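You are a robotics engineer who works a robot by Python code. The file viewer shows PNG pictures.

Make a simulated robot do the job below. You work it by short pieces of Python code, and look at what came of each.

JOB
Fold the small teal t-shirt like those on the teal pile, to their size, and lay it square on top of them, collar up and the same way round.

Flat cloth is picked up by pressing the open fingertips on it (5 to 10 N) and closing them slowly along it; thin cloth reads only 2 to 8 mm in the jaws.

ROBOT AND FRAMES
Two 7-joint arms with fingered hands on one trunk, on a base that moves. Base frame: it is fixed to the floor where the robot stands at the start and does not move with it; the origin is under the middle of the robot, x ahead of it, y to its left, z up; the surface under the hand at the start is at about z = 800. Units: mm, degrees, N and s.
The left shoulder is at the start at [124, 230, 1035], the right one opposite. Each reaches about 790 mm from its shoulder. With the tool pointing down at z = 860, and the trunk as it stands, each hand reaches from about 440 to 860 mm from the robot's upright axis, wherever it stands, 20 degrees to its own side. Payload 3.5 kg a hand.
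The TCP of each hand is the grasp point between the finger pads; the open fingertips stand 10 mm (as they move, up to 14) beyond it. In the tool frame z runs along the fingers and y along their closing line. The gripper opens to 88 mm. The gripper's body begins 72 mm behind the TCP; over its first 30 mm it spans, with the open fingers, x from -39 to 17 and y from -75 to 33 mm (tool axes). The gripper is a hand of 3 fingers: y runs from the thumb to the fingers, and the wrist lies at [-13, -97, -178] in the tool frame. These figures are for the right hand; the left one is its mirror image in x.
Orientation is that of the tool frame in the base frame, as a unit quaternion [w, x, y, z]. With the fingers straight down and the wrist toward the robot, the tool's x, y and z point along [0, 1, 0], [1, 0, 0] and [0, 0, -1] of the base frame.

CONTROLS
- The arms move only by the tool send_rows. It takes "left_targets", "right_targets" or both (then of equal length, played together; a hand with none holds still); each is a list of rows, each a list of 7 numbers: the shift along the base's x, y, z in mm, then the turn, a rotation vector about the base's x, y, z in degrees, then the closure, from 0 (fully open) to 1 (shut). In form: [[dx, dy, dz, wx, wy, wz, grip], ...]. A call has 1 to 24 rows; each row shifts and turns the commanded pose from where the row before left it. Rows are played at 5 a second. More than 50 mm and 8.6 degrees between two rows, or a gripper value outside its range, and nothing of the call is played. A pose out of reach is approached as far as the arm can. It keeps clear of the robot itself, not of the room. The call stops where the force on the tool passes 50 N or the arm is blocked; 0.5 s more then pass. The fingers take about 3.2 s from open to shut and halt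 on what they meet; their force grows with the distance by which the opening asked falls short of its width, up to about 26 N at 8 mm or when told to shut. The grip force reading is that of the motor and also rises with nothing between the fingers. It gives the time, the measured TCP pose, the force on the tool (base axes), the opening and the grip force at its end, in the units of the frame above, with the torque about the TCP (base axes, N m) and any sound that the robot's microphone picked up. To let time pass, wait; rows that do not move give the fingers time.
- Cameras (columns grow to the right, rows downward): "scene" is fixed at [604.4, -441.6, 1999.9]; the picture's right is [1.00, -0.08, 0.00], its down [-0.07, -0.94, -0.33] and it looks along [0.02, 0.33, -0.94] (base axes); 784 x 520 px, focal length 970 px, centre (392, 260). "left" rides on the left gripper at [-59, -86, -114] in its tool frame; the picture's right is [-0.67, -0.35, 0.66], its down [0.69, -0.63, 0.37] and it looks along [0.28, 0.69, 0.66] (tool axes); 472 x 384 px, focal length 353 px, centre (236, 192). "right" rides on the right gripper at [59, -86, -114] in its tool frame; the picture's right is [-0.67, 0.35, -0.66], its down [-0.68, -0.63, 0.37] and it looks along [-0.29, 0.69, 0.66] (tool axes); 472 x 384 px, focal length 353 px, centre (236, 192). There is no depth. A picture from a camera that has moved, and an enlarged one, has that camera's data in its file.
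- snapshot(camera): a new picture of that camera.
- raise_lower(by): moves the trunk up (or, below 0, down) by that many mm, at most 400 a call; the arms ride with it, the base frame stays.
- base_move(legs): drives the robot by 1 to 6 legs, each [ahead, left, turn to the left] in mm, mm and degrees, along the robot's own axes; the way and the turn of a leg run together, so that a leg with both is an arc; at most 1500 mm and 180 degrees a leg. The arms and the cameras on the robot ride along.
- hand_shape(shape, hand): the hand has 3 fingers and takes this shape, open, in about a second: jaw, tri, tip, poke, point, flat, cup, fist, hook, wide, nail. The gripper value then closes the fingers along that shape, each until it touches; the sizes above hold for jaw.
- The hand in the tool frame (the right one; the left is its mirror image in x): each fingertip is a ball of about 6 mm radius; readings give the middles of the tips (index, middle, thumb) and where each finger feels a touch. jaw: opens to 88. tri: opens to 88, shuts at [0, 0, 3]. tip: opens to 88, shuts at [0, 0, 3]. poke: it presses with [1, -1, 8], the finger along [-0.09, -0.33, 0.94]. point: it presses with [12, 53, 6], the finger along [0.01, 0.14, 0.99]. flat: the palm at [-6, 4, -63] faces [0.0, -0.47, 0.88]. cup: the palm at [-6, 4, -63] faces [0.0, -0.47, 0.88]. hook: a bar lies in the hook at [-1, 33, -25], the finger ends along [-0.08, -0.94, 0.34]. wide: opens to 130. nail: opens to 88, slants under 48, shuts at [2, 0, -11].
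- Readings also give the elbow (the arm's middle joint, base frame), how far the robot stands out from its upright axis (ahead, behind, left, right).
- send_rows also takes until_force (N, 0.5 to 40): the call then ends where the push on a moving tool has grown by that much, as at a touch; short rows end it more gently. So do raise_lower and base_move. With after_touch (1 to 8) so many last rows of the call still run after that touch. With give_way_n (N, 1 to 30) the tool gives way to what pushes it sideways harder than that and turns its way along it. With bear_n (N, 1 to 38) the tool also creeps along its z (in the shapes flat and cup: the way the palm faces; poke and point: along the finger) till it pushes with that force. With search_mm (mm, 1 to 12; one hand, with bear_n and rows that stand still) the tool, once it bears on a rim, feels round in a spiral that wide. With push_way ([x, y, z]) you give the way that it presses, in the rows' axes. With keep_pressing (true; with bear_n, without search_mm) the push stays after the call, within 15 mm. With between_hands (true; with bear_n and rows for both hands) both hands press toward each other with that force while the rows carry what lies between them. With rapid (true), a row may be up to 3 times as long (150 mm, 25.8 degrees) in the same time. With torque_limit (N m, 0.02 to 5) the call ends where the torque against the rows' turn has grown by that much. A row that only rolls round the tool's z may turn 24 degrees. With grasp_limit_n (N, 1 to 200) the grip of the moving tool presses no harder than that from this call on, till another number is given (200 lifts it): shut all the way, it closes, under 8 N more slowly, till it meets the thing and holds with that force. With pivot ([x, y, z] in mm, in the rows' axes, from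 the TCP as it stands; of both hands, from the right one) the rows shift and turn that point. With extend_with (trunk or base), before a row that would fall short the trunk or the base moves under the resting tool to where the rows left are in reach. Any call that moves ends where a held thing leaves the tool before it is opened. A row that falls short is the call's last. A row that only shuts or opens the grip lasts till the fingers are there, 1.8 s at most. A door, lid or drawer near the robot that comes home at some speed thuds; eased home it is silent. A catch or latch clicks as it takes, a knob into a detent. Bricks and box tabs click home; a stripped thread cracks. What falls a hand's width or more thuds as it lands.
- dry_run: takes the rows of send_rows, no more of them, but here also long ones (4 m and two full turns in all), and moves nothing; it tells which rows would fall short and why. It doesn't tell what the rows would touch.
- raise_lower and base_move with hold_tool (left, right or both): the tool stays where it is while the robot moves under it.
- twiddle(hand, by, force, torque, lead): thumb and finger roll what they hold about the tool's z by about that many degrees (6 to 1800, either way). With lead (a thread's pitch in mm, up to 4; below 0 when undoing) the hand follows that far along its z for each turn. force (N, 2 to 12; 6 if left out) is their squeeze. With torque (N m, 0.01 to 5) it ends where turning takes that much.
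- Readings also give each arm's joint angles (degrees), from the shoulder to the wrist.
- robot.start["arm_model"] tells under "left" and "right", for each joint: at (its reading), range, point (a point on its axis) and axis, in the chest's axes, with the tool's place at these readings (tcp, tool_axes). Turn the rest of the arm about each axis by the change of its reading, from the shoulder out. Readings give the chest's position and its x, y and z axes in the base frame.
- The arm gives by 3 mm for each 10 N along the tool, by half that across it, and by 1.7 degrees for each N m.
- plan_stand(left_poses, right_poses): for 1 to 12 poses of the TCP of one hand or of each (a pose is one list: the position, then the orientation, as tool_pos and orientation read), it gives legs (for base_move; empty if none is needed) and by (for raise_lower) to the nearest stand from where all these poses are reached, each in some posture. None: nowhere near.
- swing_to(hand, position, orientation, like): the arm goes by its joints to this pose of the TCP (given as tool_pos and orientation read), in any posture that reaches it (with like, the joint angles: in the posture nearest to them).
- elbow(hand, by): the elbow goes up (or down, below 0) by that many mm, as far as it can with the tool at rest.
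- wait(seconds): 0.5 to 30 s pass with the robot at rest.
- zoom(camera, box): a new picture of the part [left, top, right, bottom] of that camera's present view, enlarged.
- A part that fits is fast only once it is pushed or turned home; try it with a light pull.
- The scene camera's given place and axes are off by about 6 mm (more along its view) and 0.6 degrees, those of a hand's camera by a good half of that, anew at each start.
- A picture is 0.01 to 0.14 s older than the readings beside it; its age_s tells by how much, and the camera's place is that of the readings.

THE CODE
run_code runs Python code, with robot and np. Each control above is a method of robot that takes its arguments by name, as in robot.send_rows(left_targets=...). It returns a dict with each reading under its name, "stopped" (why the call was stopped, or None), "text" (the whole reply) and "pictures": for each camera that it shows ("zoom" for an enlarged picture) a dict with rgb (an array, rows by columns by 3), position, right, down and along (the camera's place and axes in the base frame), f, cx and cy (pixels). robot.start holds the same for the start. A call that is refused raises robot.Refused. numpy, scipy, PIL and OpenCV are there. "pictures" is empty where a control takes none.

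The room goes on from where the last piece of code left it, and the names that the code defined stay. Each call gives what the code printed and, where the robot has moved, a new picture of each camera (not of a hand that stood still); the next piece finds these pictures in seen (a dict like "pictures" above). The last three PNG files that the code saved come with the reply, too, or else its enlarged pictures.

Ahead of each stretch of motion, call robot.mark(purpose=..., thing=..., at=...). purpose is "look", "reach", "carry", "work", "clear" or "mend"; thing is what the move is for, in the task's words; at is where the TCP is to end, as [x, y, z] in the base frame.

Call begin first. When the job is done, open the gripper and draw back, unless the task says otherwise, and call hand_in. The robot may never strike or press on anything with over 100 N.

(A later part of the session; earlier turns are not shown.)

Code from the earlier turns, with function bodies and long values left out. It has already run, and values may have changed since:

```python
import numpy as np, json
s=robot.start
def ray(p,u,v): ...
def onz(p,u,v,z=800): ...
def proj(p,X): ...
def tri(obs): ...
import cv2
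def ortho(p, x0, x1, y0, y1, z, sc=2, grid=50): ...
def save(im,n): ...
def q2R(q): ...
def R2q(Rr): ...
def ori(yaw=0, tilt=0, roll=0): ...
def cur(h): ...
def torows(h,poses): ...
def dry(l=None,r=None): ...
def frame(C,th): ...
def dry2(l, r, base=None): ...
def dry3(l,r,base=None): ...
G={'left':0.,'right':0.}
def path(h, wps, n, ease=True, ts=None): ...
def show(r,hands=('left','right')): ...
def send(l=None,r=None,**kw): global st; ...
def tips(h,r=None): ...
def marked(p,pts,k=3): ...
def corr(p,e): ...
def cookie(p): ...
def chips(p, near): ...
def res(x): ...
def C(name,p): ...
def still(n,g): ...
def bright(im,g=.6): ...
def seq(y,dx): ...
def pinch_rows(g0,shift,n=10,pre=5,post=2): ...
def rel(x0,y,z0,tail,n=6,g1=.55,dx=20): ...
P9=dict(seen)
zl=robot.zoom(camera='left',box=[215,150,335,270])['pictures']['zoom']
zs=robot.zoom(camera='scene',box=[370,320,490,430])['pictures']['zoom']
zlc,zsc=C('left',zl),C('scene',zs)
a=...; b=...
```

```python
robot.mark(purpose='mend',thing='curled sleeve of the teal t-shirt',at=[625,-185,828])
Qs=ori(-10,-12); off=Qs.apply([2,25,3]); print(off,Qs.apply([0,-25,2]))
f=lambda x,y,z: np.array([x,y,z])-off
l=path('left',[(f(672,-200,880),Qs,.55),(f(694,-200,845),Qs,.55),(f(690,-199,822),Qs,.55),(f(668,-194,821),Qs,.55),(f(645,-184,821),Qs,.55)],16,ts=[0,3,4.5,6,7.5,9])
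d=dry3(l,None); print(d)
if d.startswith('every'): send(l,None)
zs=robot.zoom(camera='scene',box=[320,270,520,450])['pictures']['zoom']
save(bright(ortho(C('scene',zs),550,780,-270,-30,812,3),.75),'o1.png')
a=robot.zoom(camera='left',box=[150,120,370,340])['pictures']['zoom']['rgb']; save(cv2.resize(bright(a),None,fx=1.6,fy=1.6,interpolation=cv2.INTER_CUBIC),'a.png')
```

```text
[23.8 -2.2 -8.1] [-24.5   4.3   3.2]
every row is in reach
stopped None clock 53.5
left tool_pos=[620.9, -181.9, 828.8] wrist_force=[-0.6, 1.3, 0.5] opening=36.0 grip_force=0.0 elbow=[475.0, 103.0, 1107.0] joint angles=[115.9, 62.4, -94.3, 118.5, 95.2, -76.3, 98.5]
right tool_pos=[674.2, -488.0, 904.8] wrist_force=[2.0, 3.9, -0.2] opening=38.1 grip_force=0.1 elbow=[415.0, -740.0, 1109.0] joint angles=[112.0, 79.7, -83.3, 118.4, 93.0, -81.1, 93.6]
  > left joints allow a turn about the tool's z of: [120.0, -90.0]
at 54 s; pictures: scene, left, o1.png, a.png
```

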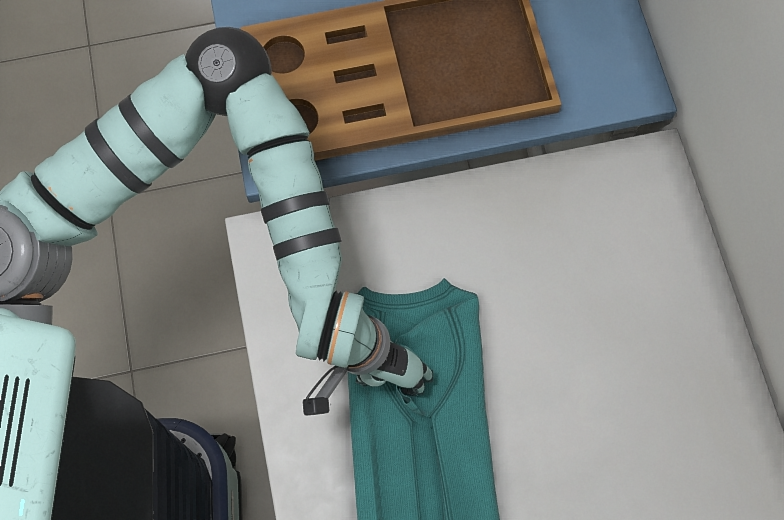

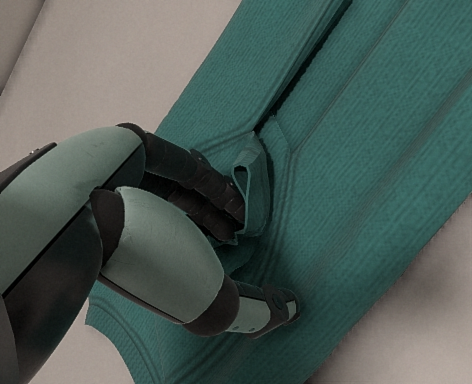

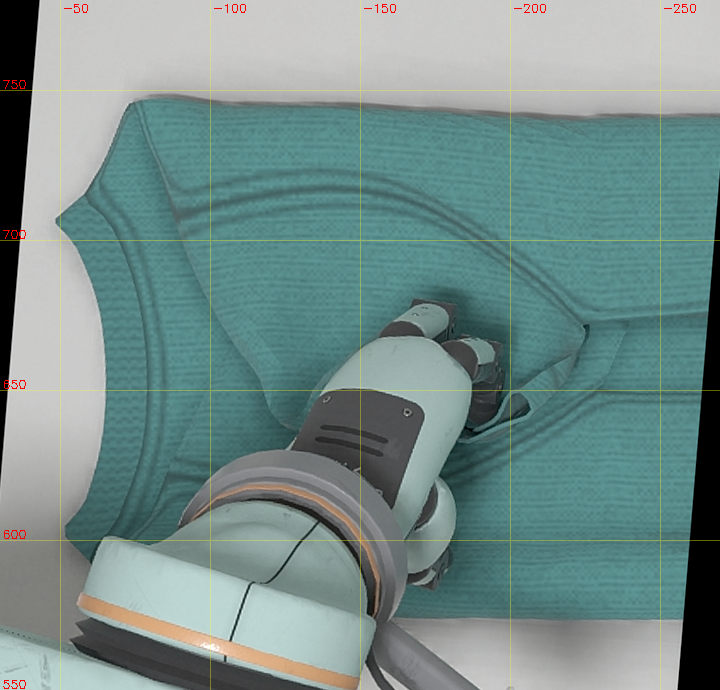

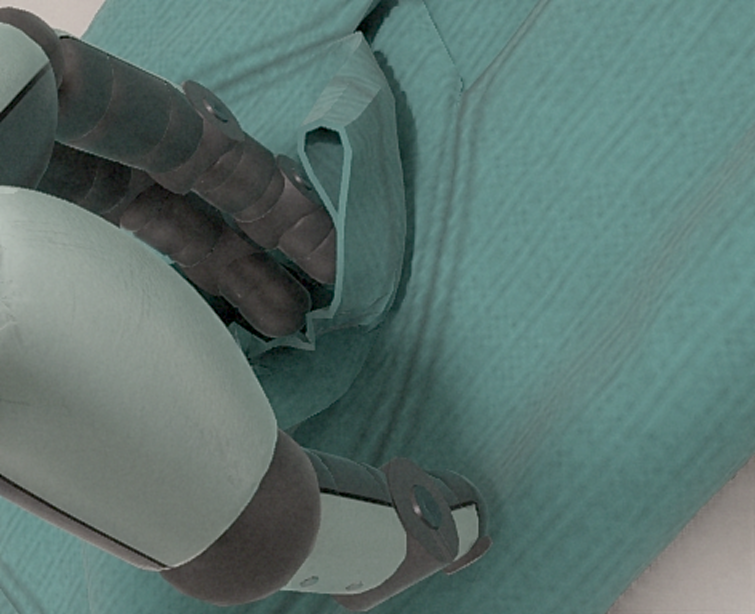

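```python
l=path('left',[(f(622,-172,822),Qs,.55),(f(600,-160,826),Qs,.55),(f(580,-153,836),Qs,.55),(f(574,-165,870),Qs,.55),((575,-260,920),ori(-25,0),.55)],16,ts=[0,2,4,6,7.5,11])
d=dry3(l,None); print(d)
if d.startswith('every'): send(l,None)
zs=robot.zoom(camera='scene',box=[320,270,520,450])['pictures']['zoom']
save(bright(ortho(C('scene',zs),550,780,-270,-30,812,3),.75),'o1.png')
```

```text
every row is in reach
stopped None clock 57.4
left tool_pos=[575.4, -260.2, 920.6] wrist_force=[-2.1, 1.9, -0.9] opening=36.0 grip_force=0.1 elbow=[473.0, 74.0, 1152.0] joint angles=[126.2, 58.8, -86.1, 127.5, 95.6, -79.2, 101.5]
right tool_pos=[674.1, -488.1, 904.9] wrist_force=[1.9, 3.9, 0.4] opening=38.1 grip_force=0.1 elbow=[415.0, -740.0, 1109.0] joint angles=[112.0, 79.6, -83.3, 118.4, 93.0, -81.1, 93.7]
  > left joints allow a turn about the tool's z of: [120.0, -100.0]
at 57 s; pictures: scene, left, o1.png
```

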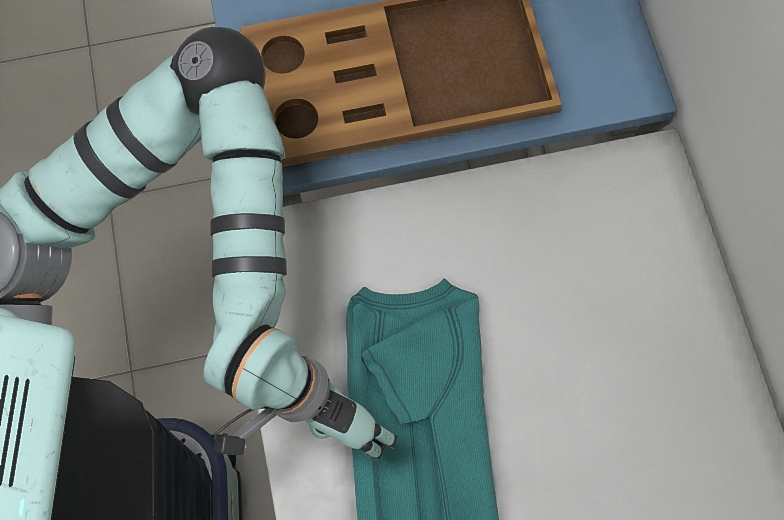

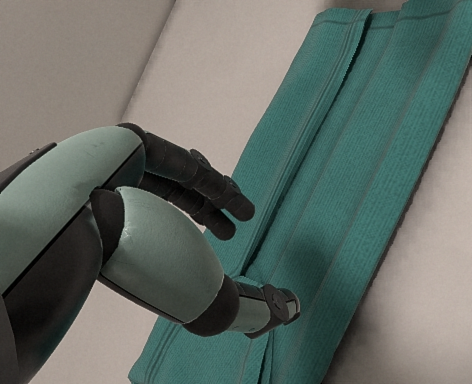

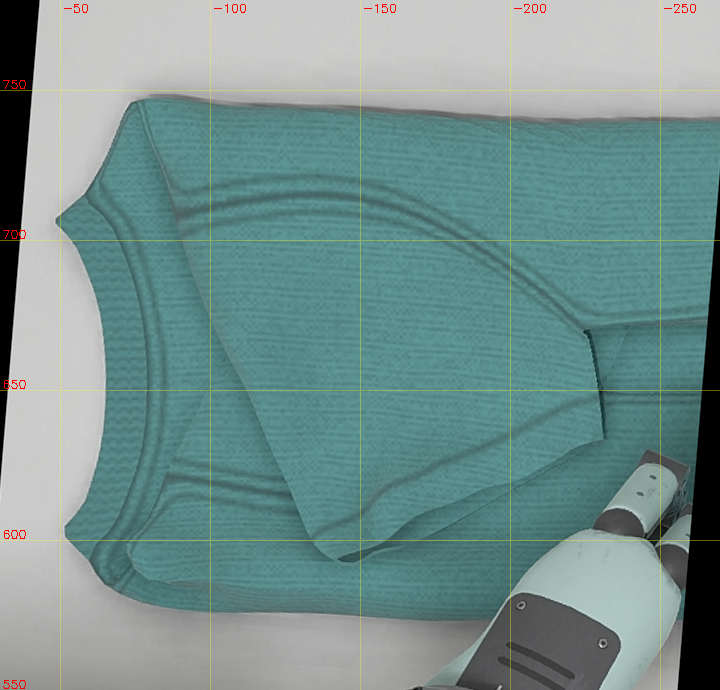

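```python
P10=dict(seen)
zl=robot.zoom(camera='left',box=[300,0,472,140])['pictures']['zoom']
save(cv2.resize(bright(zl['rgb']),None,fx=2,fy=2,interpolation=cv2.INTER_CUBIC),'a.png')
rs=robot.snapshot(camera='right')['pictures']['right']
save(np.hstack([bright(ortho(C('left',P10['left']),540,800,-540,-300,810,2.5),.75),bright(ortho(C('right',rs),540,800,-520,-330,808,2.5),.75)]),'o2.png')
for base in [None,(140,-330,10),(150,-350,18)]:
  for yl,yr in [(-75,75),(-85,85)]:
    us=[(-460,880,0),(-460,812,0),(-380,930,.2),(-275,990,.5),(-170,930,.8),(-120,835,1),(-60,840,.6)]
    l=[((602,y,z),ori(yl,20*t),.6) for y,z,t in us]; rr=[((718,y,z),ori(yr,-25*t),.6) for y,z,t in us]
    print(base,yl,yr,dry3(l,rr,base))
```

```text
None -75 75 right 5, 6, 7 [row 5: the arm is stretched; short by 10.0 mm and 1.0]
None -85 85 right 5, 6, 7 [row 5: the arm is stretched; short by 20.0 mm and 1.0]
(140, -330, 10) -75 75 right 7 [row 7: the arm would meet the robot's body; short by 23.0 mm and 4.0]
(140, -330, 10) -85 85 right 7 [row 7: the arm would meet the robot's body; short by 40.0 mm and 7.0]
(150, -350, 18) -75 75 every row is in reach
(150, -350, 18) -85 85 every row is in reach
at 57 s; pictures: scene, a.png, o2.png
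```

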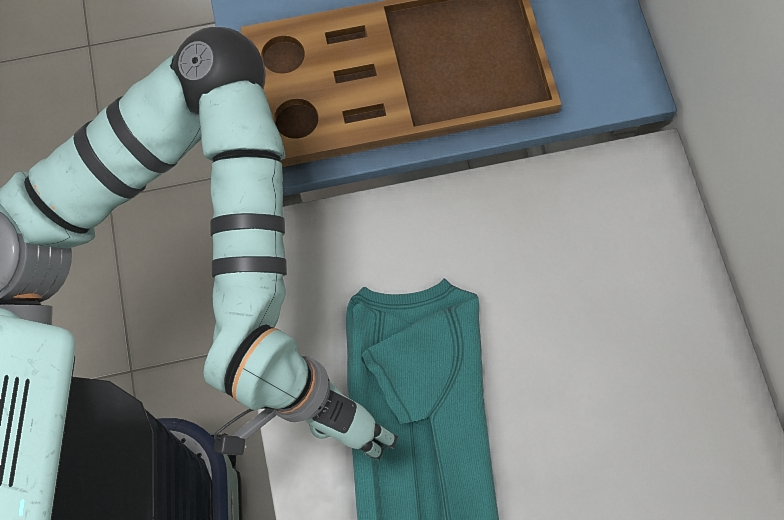

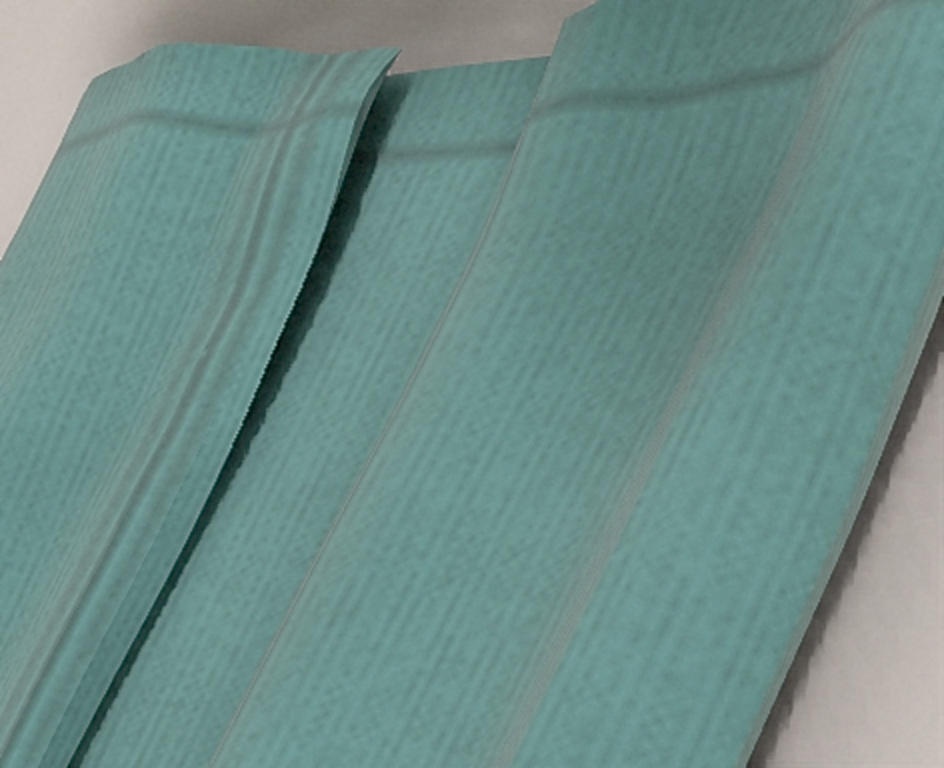

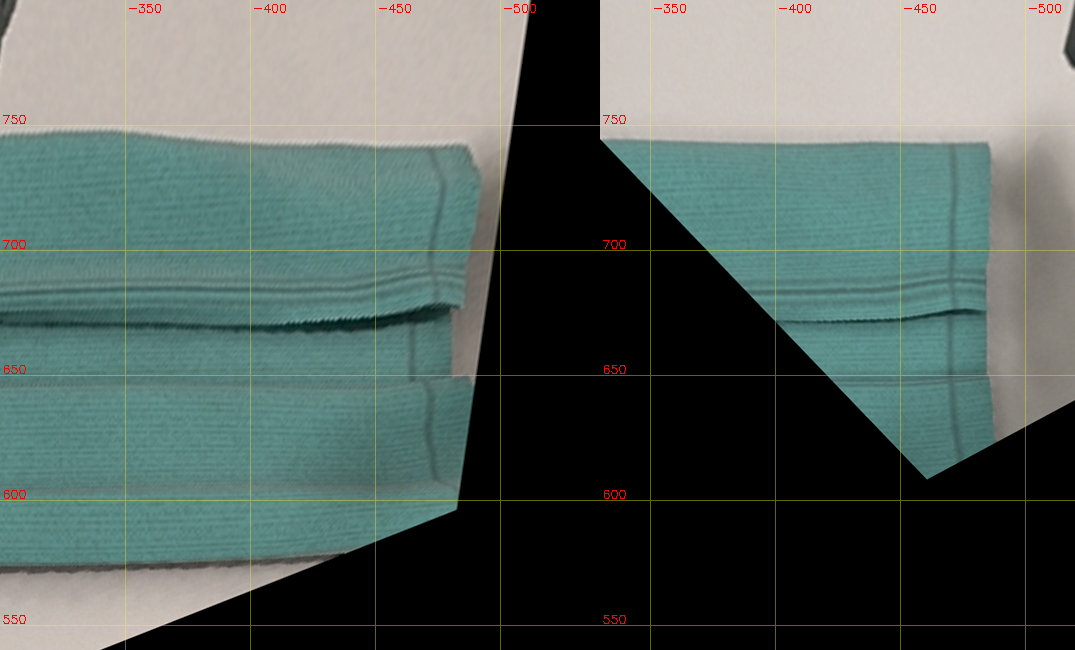

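```python
robot.mark(purpose='reach',thing='hem of the small teal t-shirt',at=[606,-455,865])
st=robot.base_move(legs=[[42,-70,18]],hold_tool='both'); show(st); print(st['robot x, y, heading'])
l=path('left',[((590,-380,905),ori(-62),.45),((606,-450,865),ori(-85),.42)],14)
rr=path('right',[((700,-478,895),ori(45),.47),((718,-458,865),ori(85),.42)],14)
print(dry3(l,rr))
```

```text
stopped None clock 60.5
left tool_pos=[574.2, -259.3, 920.8] wrist_force=[-1.3, 1.3, -0.3] opening=36.0 grip_force=0.0 elbow=[431.0, 69.0, 1150.0] joint angles=[126.7, 48.5, -82.5, 125.7, 95.0, -73.6, 92.0]
right tool_pos=[672.7, -488.1, 904.8] wrist_force=[2.2, 2.2, -0.1] opening=38.1 grip_force=0.2 elbow=[493.0, -775.0, 1115.0] joint angles=[112.6, 105.7, -83.5, 144.3, 97.5, -92.7, 113.8]
[152.1, -343.3, 17.8]
every row is in reach
at 60 s; pictures: scene
```

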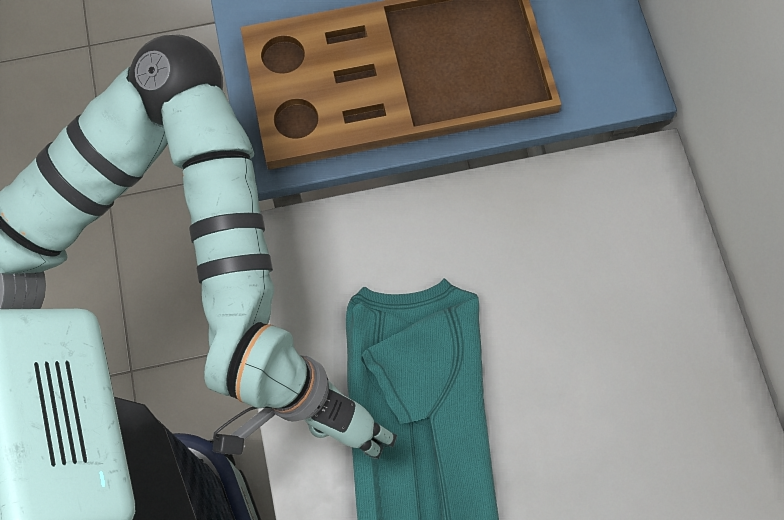

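```python
send(l,rr)
P11=dict(seen) if False else None
```

```text
stopped None clock 64.3
left tool_pos=[606.8, -448.8, 865.0] wrist_force=[-2.5, 0.1, 1.6] opening=51.7 grip_force=0.1 elbow=[504.0, -83.0, 1028.0] joint angles=[111.0, 11.0, -69.8, 81.0, 114.8, -67.2, 6.6]
right tool_pos=[718.1, -457.6, 864.6] wrist_force=[1.7, 0.3, 0.5] opening=50.3 grip_force=0.1 elbow=[523.0, -761.0, 1099.0] joint angles=[103.6, 99.3, -89.0, 112.7, 142.7, -56.5, -29.8]
  > left joints allow a turn about the tool's z of: [40.0, -50.0]
  > right joints allow a turn about the tool's z of: [70.0, -40.0]
at 64 s; pictures: scene, right, left
```

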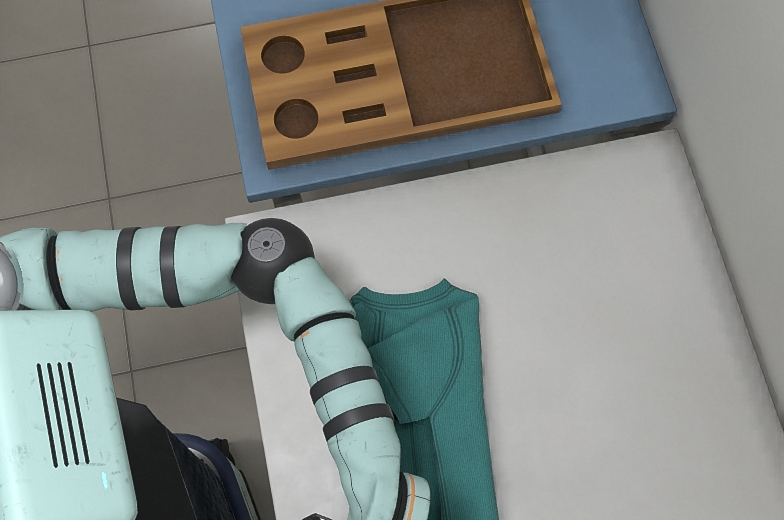

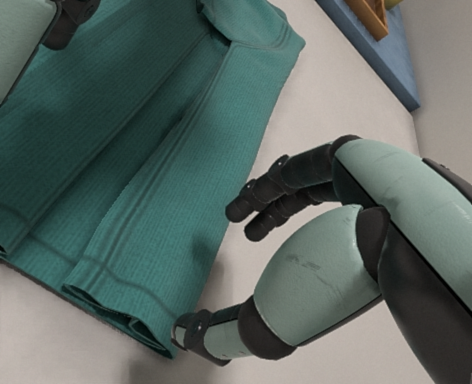

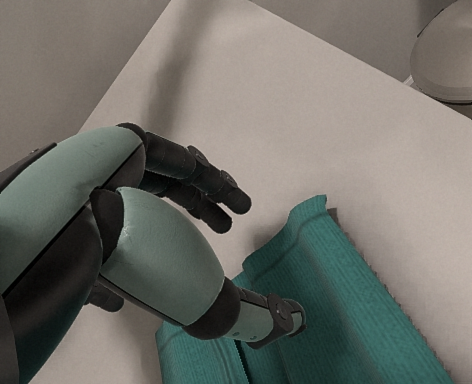

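```python
P11=dict(seen); Lc=C('left',P11['left']); Rc=C('right',P11['right'])
zr=robot.zoom(camera='right',box=[0,220,200,384])['pictures']['zoom']
save(cv2.resize(bright(zr['rgb']),None,fx=2,fy=2,interpolation=cv2.INTER_CUBIC),'a.png')
zl=robot.zoom(camera='left',box=[330,0,472,130])['pictures']['zoom']
save(cv2.resize(bright(zl['rgb'],.8),None,fx=1.5,fy=1.5,interpolation=cv2.INTER_CUBIC),'b.png')
for z in (0,300,500,700): print(z,onz(Lc,412,78,z),onz(Lc,455,50,z))
print('table',onz(Lc,245,0),onz(Lc,471,120),onz(Lc,170,0),onz(Lc,72,135))
print('hem',onz(Lc,326,196,812),onz(Lc,243,265,806),onz(Rc,172,358,804),onz(Rc,63,286,812),onz(Rc,5,262,803))
save(np.hstack([bright(ortho(Lc,540,800,-540,-380,810,3,25),.75),bright(ortho(Rc,540,800,-520,-330,808,3,25),.75)]),'o2.png')
```

```text
0 [  310. -1200.     0.] [  179.4 -1174.      0. ]
300 [ 380.4 -945.4  300. ] [ 289.6 -927.3  300. ]
500 [ 427.3 -775.6  500. ] [ 363.2 -762.9  500. ]
700 [ 474.3 -605.9  700. ] [ 436.7 -598.4  700. ]
table [ 535.3 -757.1  800. ] [ 496.7 -474.5  800. ] [ 612.1 -949.5  800. ] [ 888.5 -923.5  800. ]
hem [ 576.8 -485.   812. ] [ 649.9 -487.3  806. ] [ 743.9 -482.5  804. ] [ 675.6 -483.3  812. ] [ 651.  -484.6  803. ]
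at 64 s; pictures: a.png, b.png, o2.png
```

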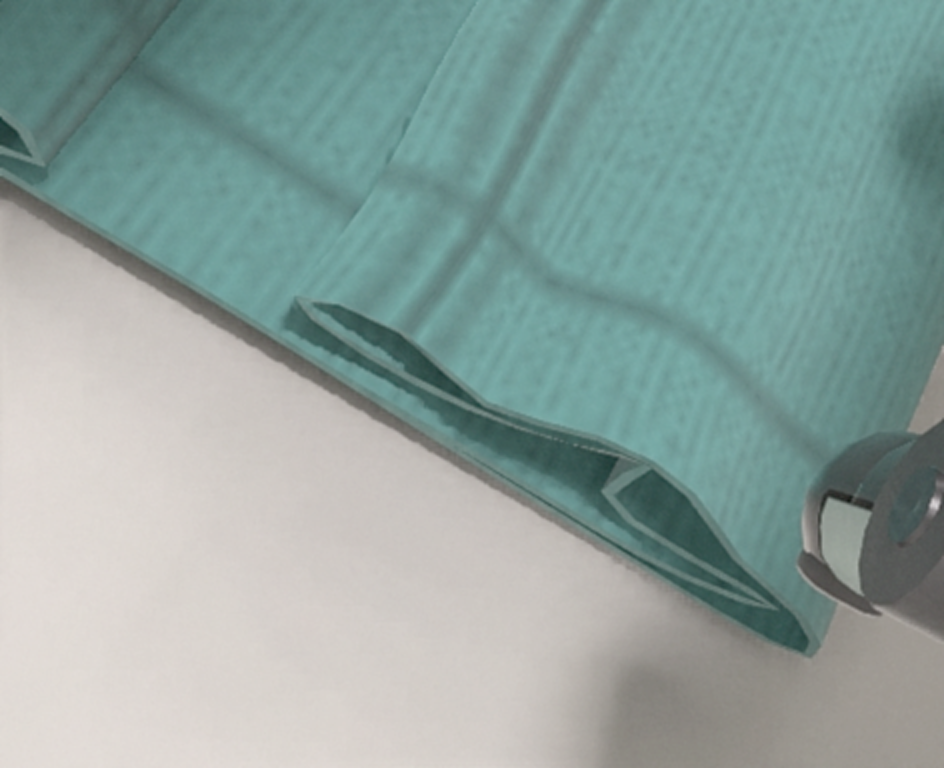

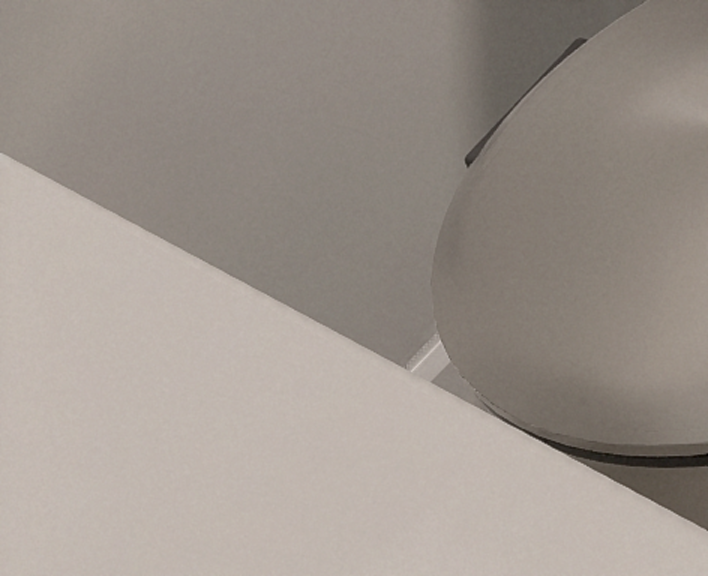

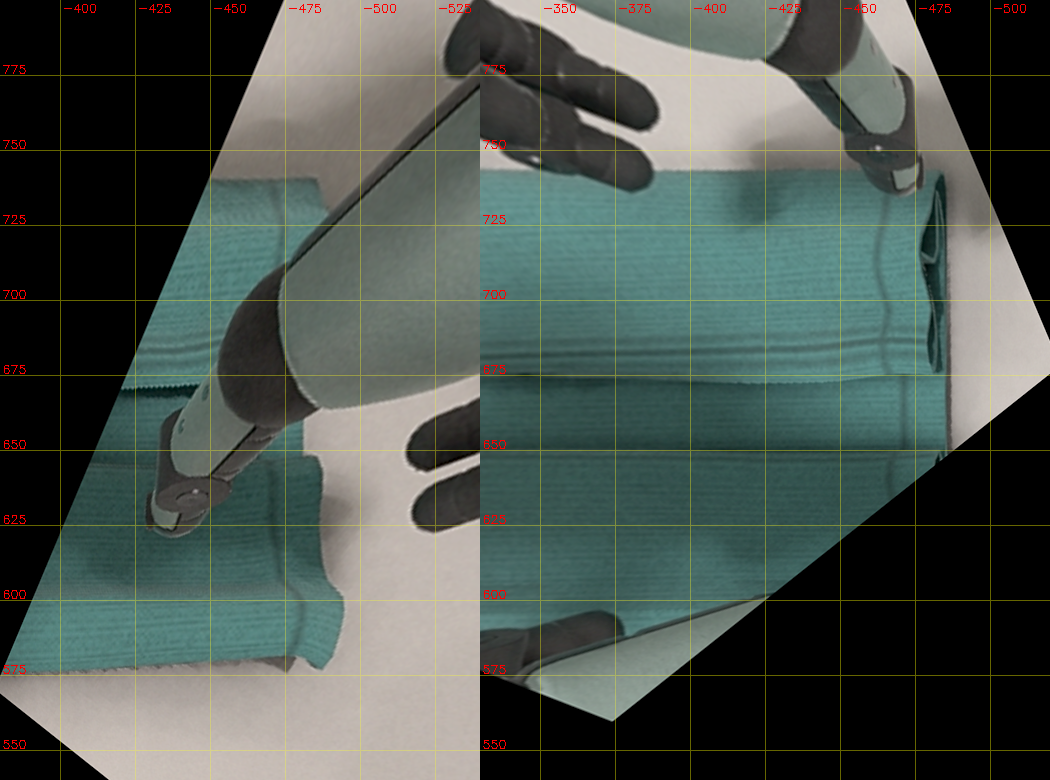

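```python
robot.mark(purpose='reach',thing='hem of the small teal t-shirt',at=[606,-454,812])
send(path('left',[((606,-454,820),ori(-87),.52)],5),path('right',[((718,-454,820),ori(87),.52)],5))
P12=st['pictures']; print(P12.keys())
robot.mark(purpose='work',thing='hem of the small teal t-shirt',at=[606,-454,812])
st=robot.send_rows(left_targets=pinch_rows(.52,(0,0),pre=6),right_targets=pinch_rows(.52,(0,0),pre=6),bear_n=7); G.update(left=1,right=1); show(st)
```

```text
stopped None clock 65.9
left tool_pos=[605.5, -454.7, 819.7] wrist_force=[-1.3, 0.3, 0.9] opening=41.8 grip_force=0.1 elbow=[503.0, -90.0, 997.0] joint angles=[106.2, 8.1, -71.8, 79.0, 111.0, -65.0, 2.0]
right tool_pos=[717.9, -453.5, 820.3] wrist_force=[1.6, -0.8, 0.7] opening=41.8 grip_force=0.0 elbow=[537.0, -753.0, 1086.0] joint angles=[98.2, 95.9, -89.9, 112.0, 139.4, -51.1, -35.0]
  > left joints allow a turn about the tool's z of: [30.0, -60.0]
  > right joints allow a turn about the tool's z of: [70.0, -60.0]
dict_keys([])
stopped None clock 71.4
left tool_pos=[604.7, -454.6, 813.2] wrist_force=[-2.7, -0.6, 6.6] opening=5.8 grip_force=25.9 elbow=[502.0, -90.0, 991.0] joint angles=[105.2, 7.8, -72.1, 78.7, 110.3, -64.4, 1.4]
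right tool_pos=[717.8, -453.5, 812.4] wrist_force=[4.5, -1.0, 8.5] opening=6.1 grip_force=26.2 elbow=[539.0, -753.0, 1082.0] joint angles=[96.6, 95.4, -89.8, 111.7, 138.8, -49.6, -36.3]
  > left joints allow a turn about the tool's z of: [30.0, -60.0]
  > right joints allow a turn about the tool's z of: [30.0, -60.0]
at 71 s; pictures: scene, right, left
```

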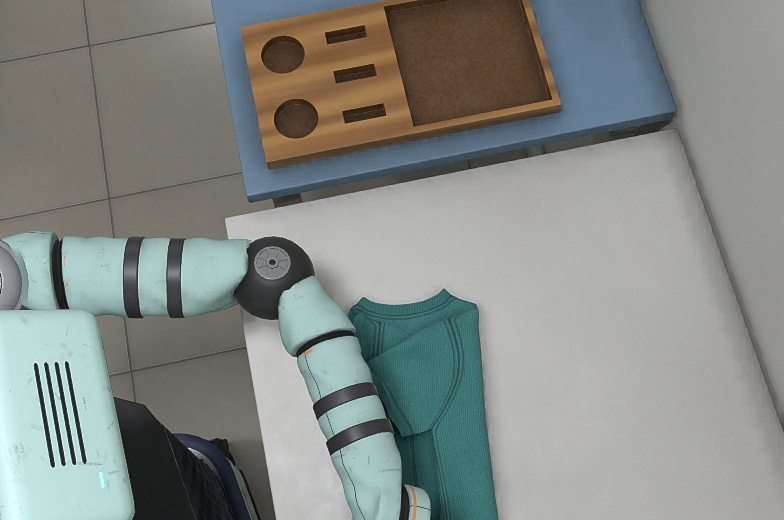

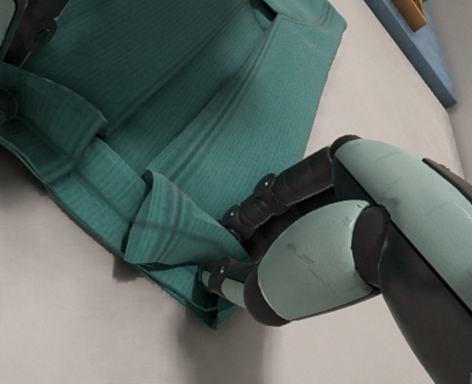

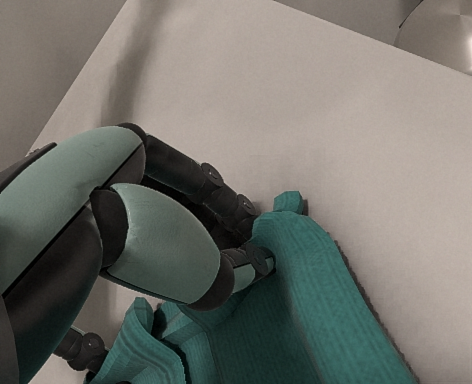

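```python
P12=dict(seen)
a=robot.zoom(camera='left',box=[110,160,360,384])['pictures']['zoom']['rgb']
b=robot.zoom(camera='right',box=[60,130,290,340])['pictures']['zoom']['rgb']
save(cv2.resize(bright(np.hstack([a,b])),None,fx=1.5,fy=1.5,interpolation=cv2.INTER_CUBIC),'a.png')
zs=robot.zoom(camera='scene',box=[320,270,520,450])['pictures']['zoom']
save(bright(ortho(C('scene',zs),550,780,-270,-30,806,3,25),.75),'o1.png')
```

```text
at 71 s; pictures: a.png, o1.png
```

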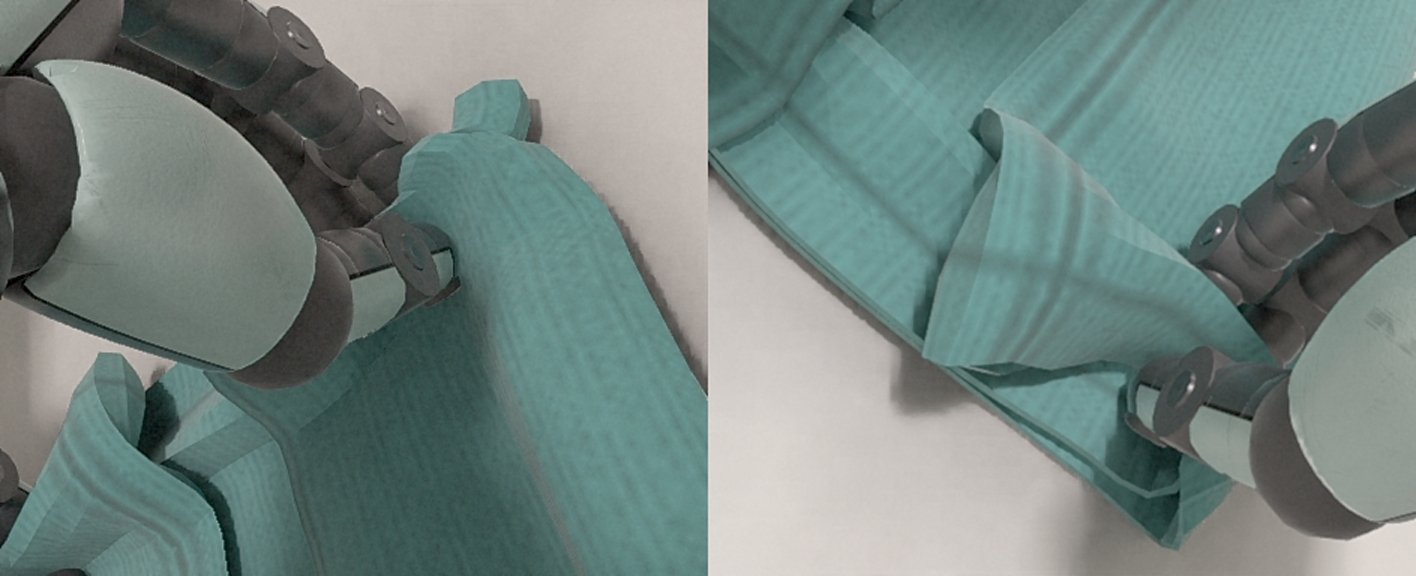

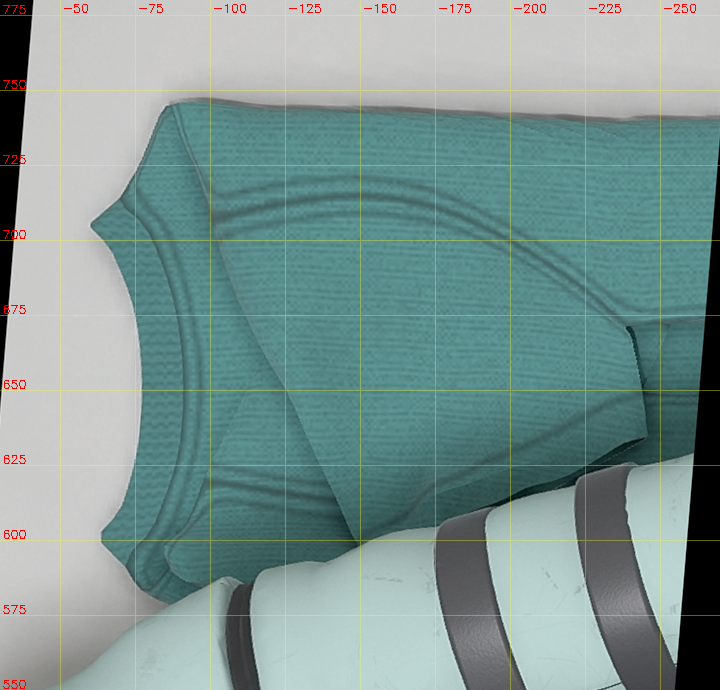

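```python
robot.mark(purpose='work',thing='hem of the small teal t-shirt',at=[606,-145,835])
W=[(-432,858,.05),(-368,922,.25),(-292,950,.5)]
l=path('left',[((605,y,z),ori(-87,20*t),1) for y,z,t in W],13); rr=path('right',[((718.5,y,z),ori(87,-25*t),1) for y,z,t in W],13)
d=dry3(l,rr); print(d)
if d.startswith('every'): send(l,rr)
```

```text
every row is in reach
stopped None clock 74.7
left tool_pos=[605.6, -292.1, 946.3] wrist_force=[-1.8, -0.9, 0.7] opening=4.4 grip_force=25.8 elbow=[462.0, 68.0, 1025.0] joint angles=[101.1, 38.9, -55.3, 99.6, 131.2, -74.6, -3.7]
right tool_pos=[718.4, -292.0, 947.3] wrist_force=[2.1, 1.6, -0.3] opening=4.8 grip_force=26.2 elbow=[611.0, -614.0, 1142.0] joint angles=[123.4, 66.9, -88.9, 96.5, 139.9, -76.6, 5.1]
  > left joints allow a turn about the tool's z of: [50.0, -160.0]
  > right joints allow a turn about the tool's z of: [70.0, -40.0]
at 75 s; pictures: scene, right, left
```

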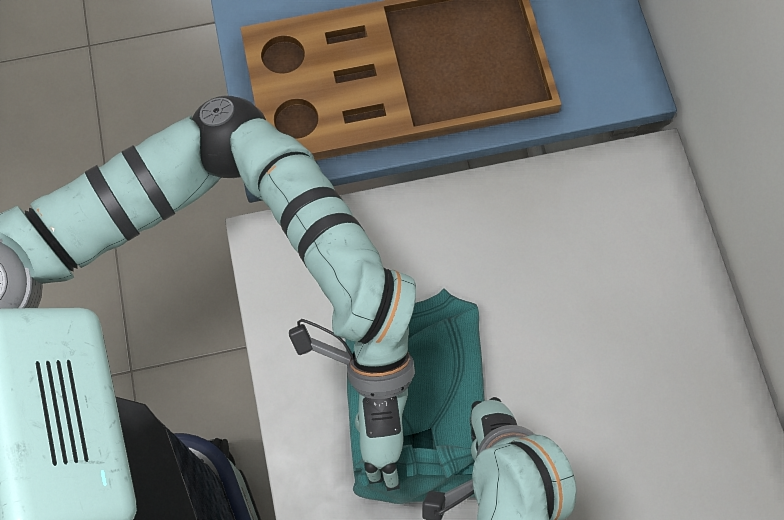

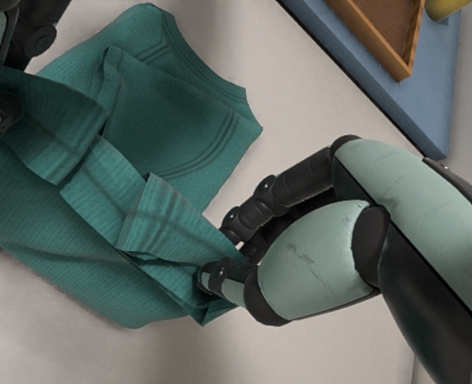

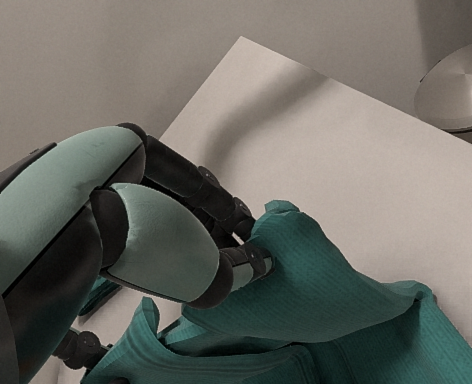

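```python
P13=dict(seen)
def shoulder(h,r=None):
    r=r or st; return np.array(r['chest position'])+np.array(s['arm_model'][h]['point'][1])@np.array(r['chest axes'])
def wrist(h,p,Q): return np.array(p)+Q.apply([13 if h=='left' else -13,-97,-178])
def swivel(h):
    S_=shoulder(h);W_=wrist(h,*cur(h));E_=np.array(st[h+'_elbow']); n=(W_-S_)/np.linalg.norm(W_-S_)
    up=np.array([0,0,1.])-n*n[2]; up/=np.linalg.norm(up); sd=np.cross(up,n); e=E_-S_
    return np.degrees(np.arctan2(e@up,e@sd)),np.linalg.norm(e),np.linalg.norm(W_-E_)
def elbow_at(h,p,Q):
    a,l1,l2=swivel(h); S_=shoulder(h);W_=wrist(h,p,Q); D=np.linalg.norm(W_-S_); n=(W_-S_)/D
    up=np.array([0,0,1.])-n*n[2]; up/=np.linalg.norm(up); sd=np.cross(up,n); x=(D*D+l1*l1-l2*l2)/2/D; rr_=np.sqrt(max(l1*l1-x*x,0))
    return S_+n*x+rr_*(np.cos(np.radians(a))*sd+np.sin(np.radians(a))*up),W_
print(swivel('left'),swivel('right'))
print(elbow_at('left',(605,-145,833),ori(-87,20)),elbow_at('left',(605,-60,840),ori(-87,10)))
La,Lb,Lcc=C('left',P11['left']),C('left',P12['left']),C('left',P13['left'])
zl=robot.zoom(camera='left',box=[340,0,472,160])['pictures']['zoom']
save(np.hstack([cv2.resize(bright(P[ 'left']['rgb'][0:160,340:472],.8),None,fx=3.5,fy=3.5,interpolation=cv2.INTER_CUBIC) for P in (P11,P12,P13)]),'a.png')
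```

```text
(np.float64(-13.268687765791322), np.float64(305.0491449688437), np.float64(289.3550175112782)) (np.float64(161.37794669238468), np.float64(307.2472331872406), np.float64(290.07938326811444))
(array([362.4, 156.5, 952.5]), array([610. ,   7.5, 967.1])) (array([343.7, 173.1, 970.4]), array([611.4,  66.9, 998.5]))
at 75 s; pictures: a.png
```

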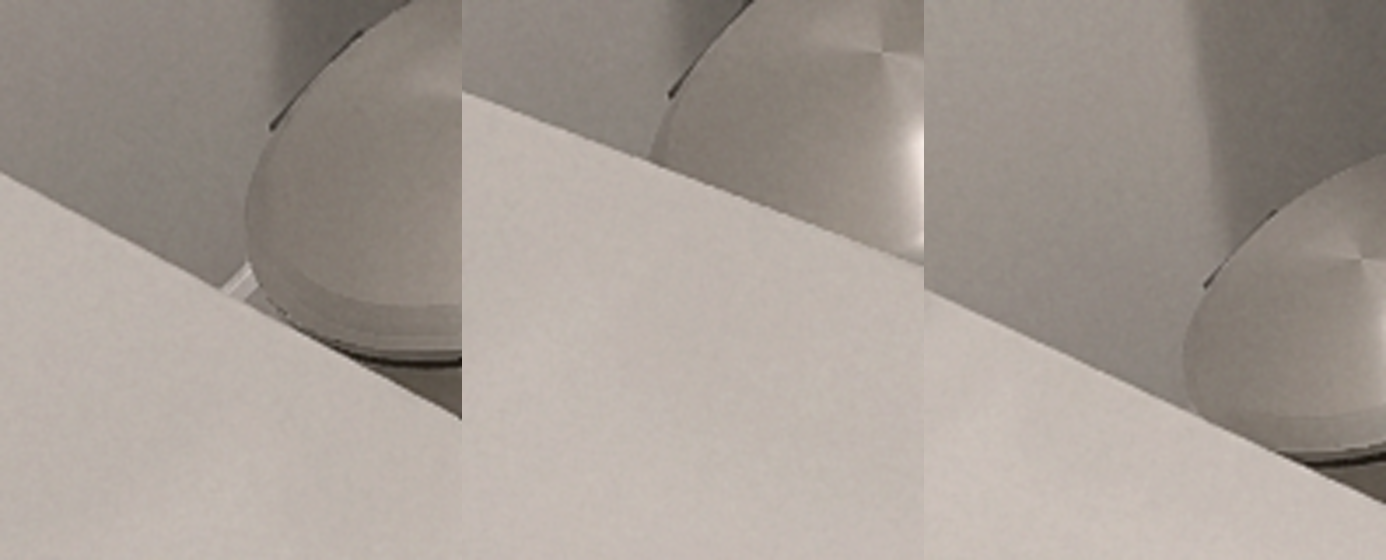

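```python
print('hinge',tri([(La,417.7,36.9),(Lb,399.7,27.7),(Lcc,420.6,82)]))
print('apex',tri([(Lb,460,14.9),(Lcc,465,74.3)]))
print('table corner',onz(Lcc,241,36))
st=robot.elbow(hand='left',by=100); show(st,['left'])
W=[(-222,925,.7),(-172,878,.9),(-143,834,1)]
l=path('left',[((605,y,z),ori(-87,18*t),1) for y,z,t in W],13); rr=path('right',[((718.5,y,z),ori(87,-25*t),1) for y,z,t in W],13)
d=dry3(l,rr); print(d)
if d.startswith('every'): send(l,rr)
zs=robot.zoom(camera='scene',box=[320,270,560,500])['pictures']['zoom']
save(bright(ortho(C('scene',zs),550,800,-330,-30,812,3,25),.75),'o1.png')
```

```text
hinge (array([ 321.8, -982.2,  347.9]), [array([ 0.1, -0.2]), array([ 0.1, -0. ]), array([-0.1,  0.2])])
apex (array([ 270.9, -865.4,  380.1]), [array([0. , 0.1]), array([-0. , -0.1])])
table corner [ 559.3 -948.6  800. ]
stopped None clock 75.9
left tool_pos=[605.8, -291.4, 946.0] wrist_force=[-0.1, -0.7, -0.9] opening=4.4 grip_force=26.2 elbow=[443.0, 69.0, 1125.0] joint angles=[121.8, 46.5, -83.5, 100.1, 149.8, -52.1, -25.8]
every row is in reach
stopped None clock 79.7
left tool_pos=[604.2, -143.8, 833.6] wrist_force=[-3.3, 2.1, -0.3] opening=3.7 grip_force=26.4 elbow=[371.0, 166.0, 998.0] joint angles=[87.2, 61.8, -67.7, 101.6, 150.1, -62.1, -47.7]
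right tool_pos=[718.5, -143.6, 834.5] wrist_force=[2.2, 1.7, 1.3] opening=4.4 grip_force=25.2 elbow=[622.0, -423.0, 1089.0] joint angles=[119.9, 28.8, -96.4, 63.8, 136.1, -78.5, 8.6]
  > left joints allow a turn about the tool's z of: [50.0, -40.0]
  > right joints allow a turn about the tool's z of: [60.0, -30.0]
at 80 s; pictures: scene, right, left, o1.png
```

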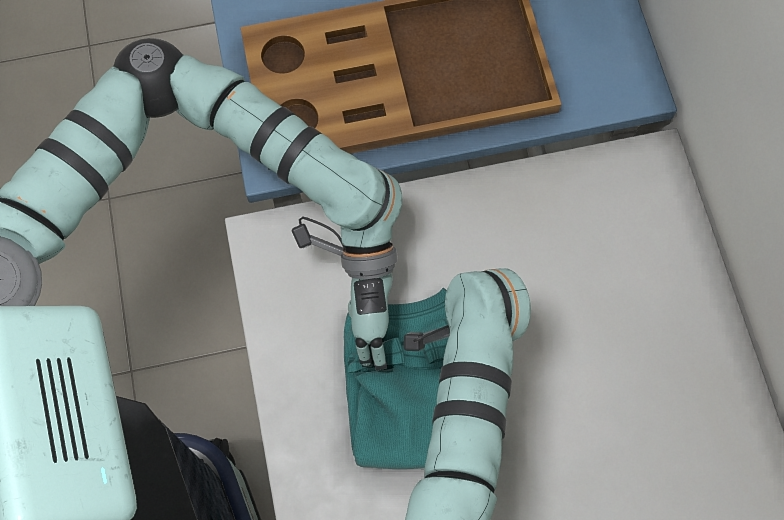

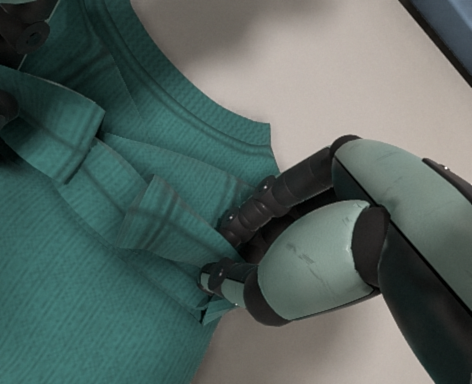

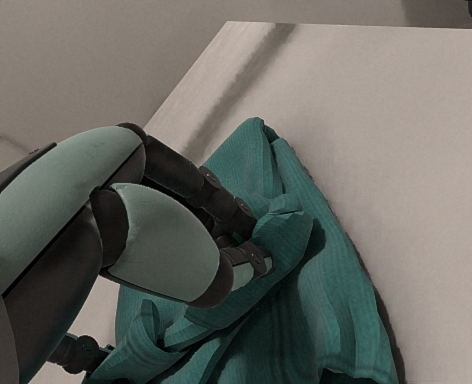

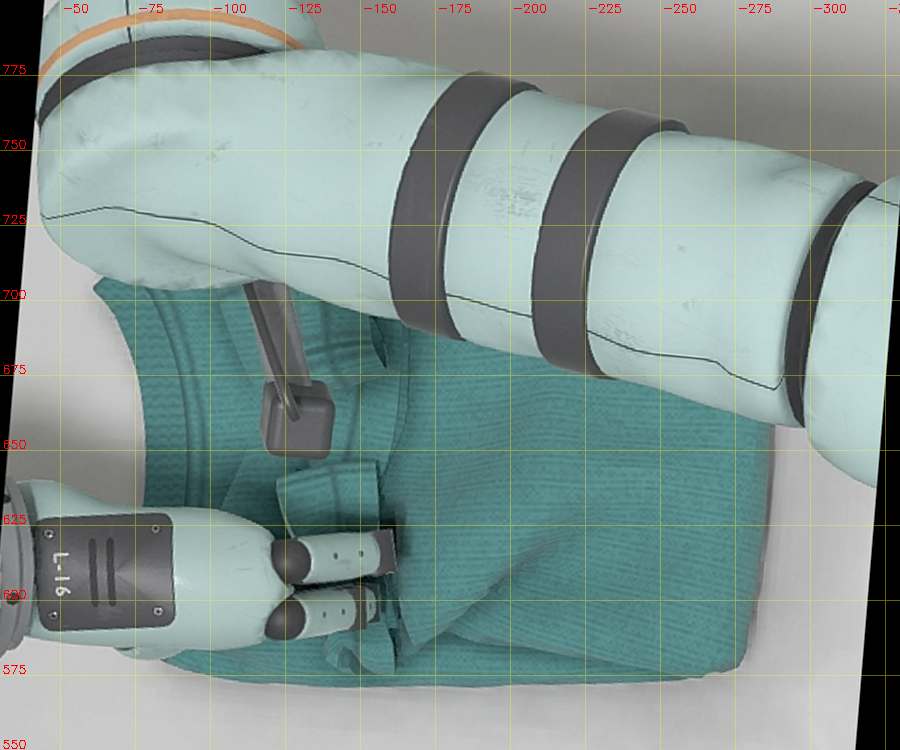

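```python
robot.mark(purpose='work',thing='hem of the small teal t-shirt',at=[605,-146,837])
l=path('left',[((604.5,-146,837),ori(-87,12),.45)],8,ease=False); rr=path('right',[((718.5,-146,837),ori(87,-15),.45)],8,ease=False)
send(l,rr)
a=robot.zoom(camera='left',box=[110,130,380,384])['pictures']['zoom']['rgb']
b=robot.zoom(camera='right',box=[20,90,300,350])['pictures']['zoom']['rgb']
save(cv2.resize(bright(np.hstack([a,b])),None,fx=1.5,fy=1.5,interpolation=cv2.INTER_CUBIC),'a.png')
zs=robot.zoom(camera='scene',box=[320,270,500,440])['pictures']['zoom']
save(bright(ortho(C('scene',zs),550,750,-250,-30,820,4,25),.75),'o1.png')
```

```text
stopped None clock 81.9
left tool_pos=[604.3, -146.0, 836.6] wrist_force=[-2.4, 0.8, -0.7] opening=46.6 grip_force=0.0 elbow=[379.0, 161.0, 1014.0] joint angles=[91.7, 61.5, -70.6, 103.0, 145.6, -62.3, -41.6]
right tool_pos=[718.1, -146.3, 836.2] wrist_force=[2.5, 0.7, -0.6] opening=46.2 grip_force=0.1 elbow=[635.0, -465.0, 1086.0] joint angles=[117.0, 36.7, -93.0, 74.1, 129.7, -66.9, 6.5]
  > left joints allow a turn about the tool's z of: [50.0, -40.0]
  > right joints allow a turn about the tool's z of: [70.0, -50.0]
at 82 s; pictures: scene, right, left, a.png, o1.png
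```

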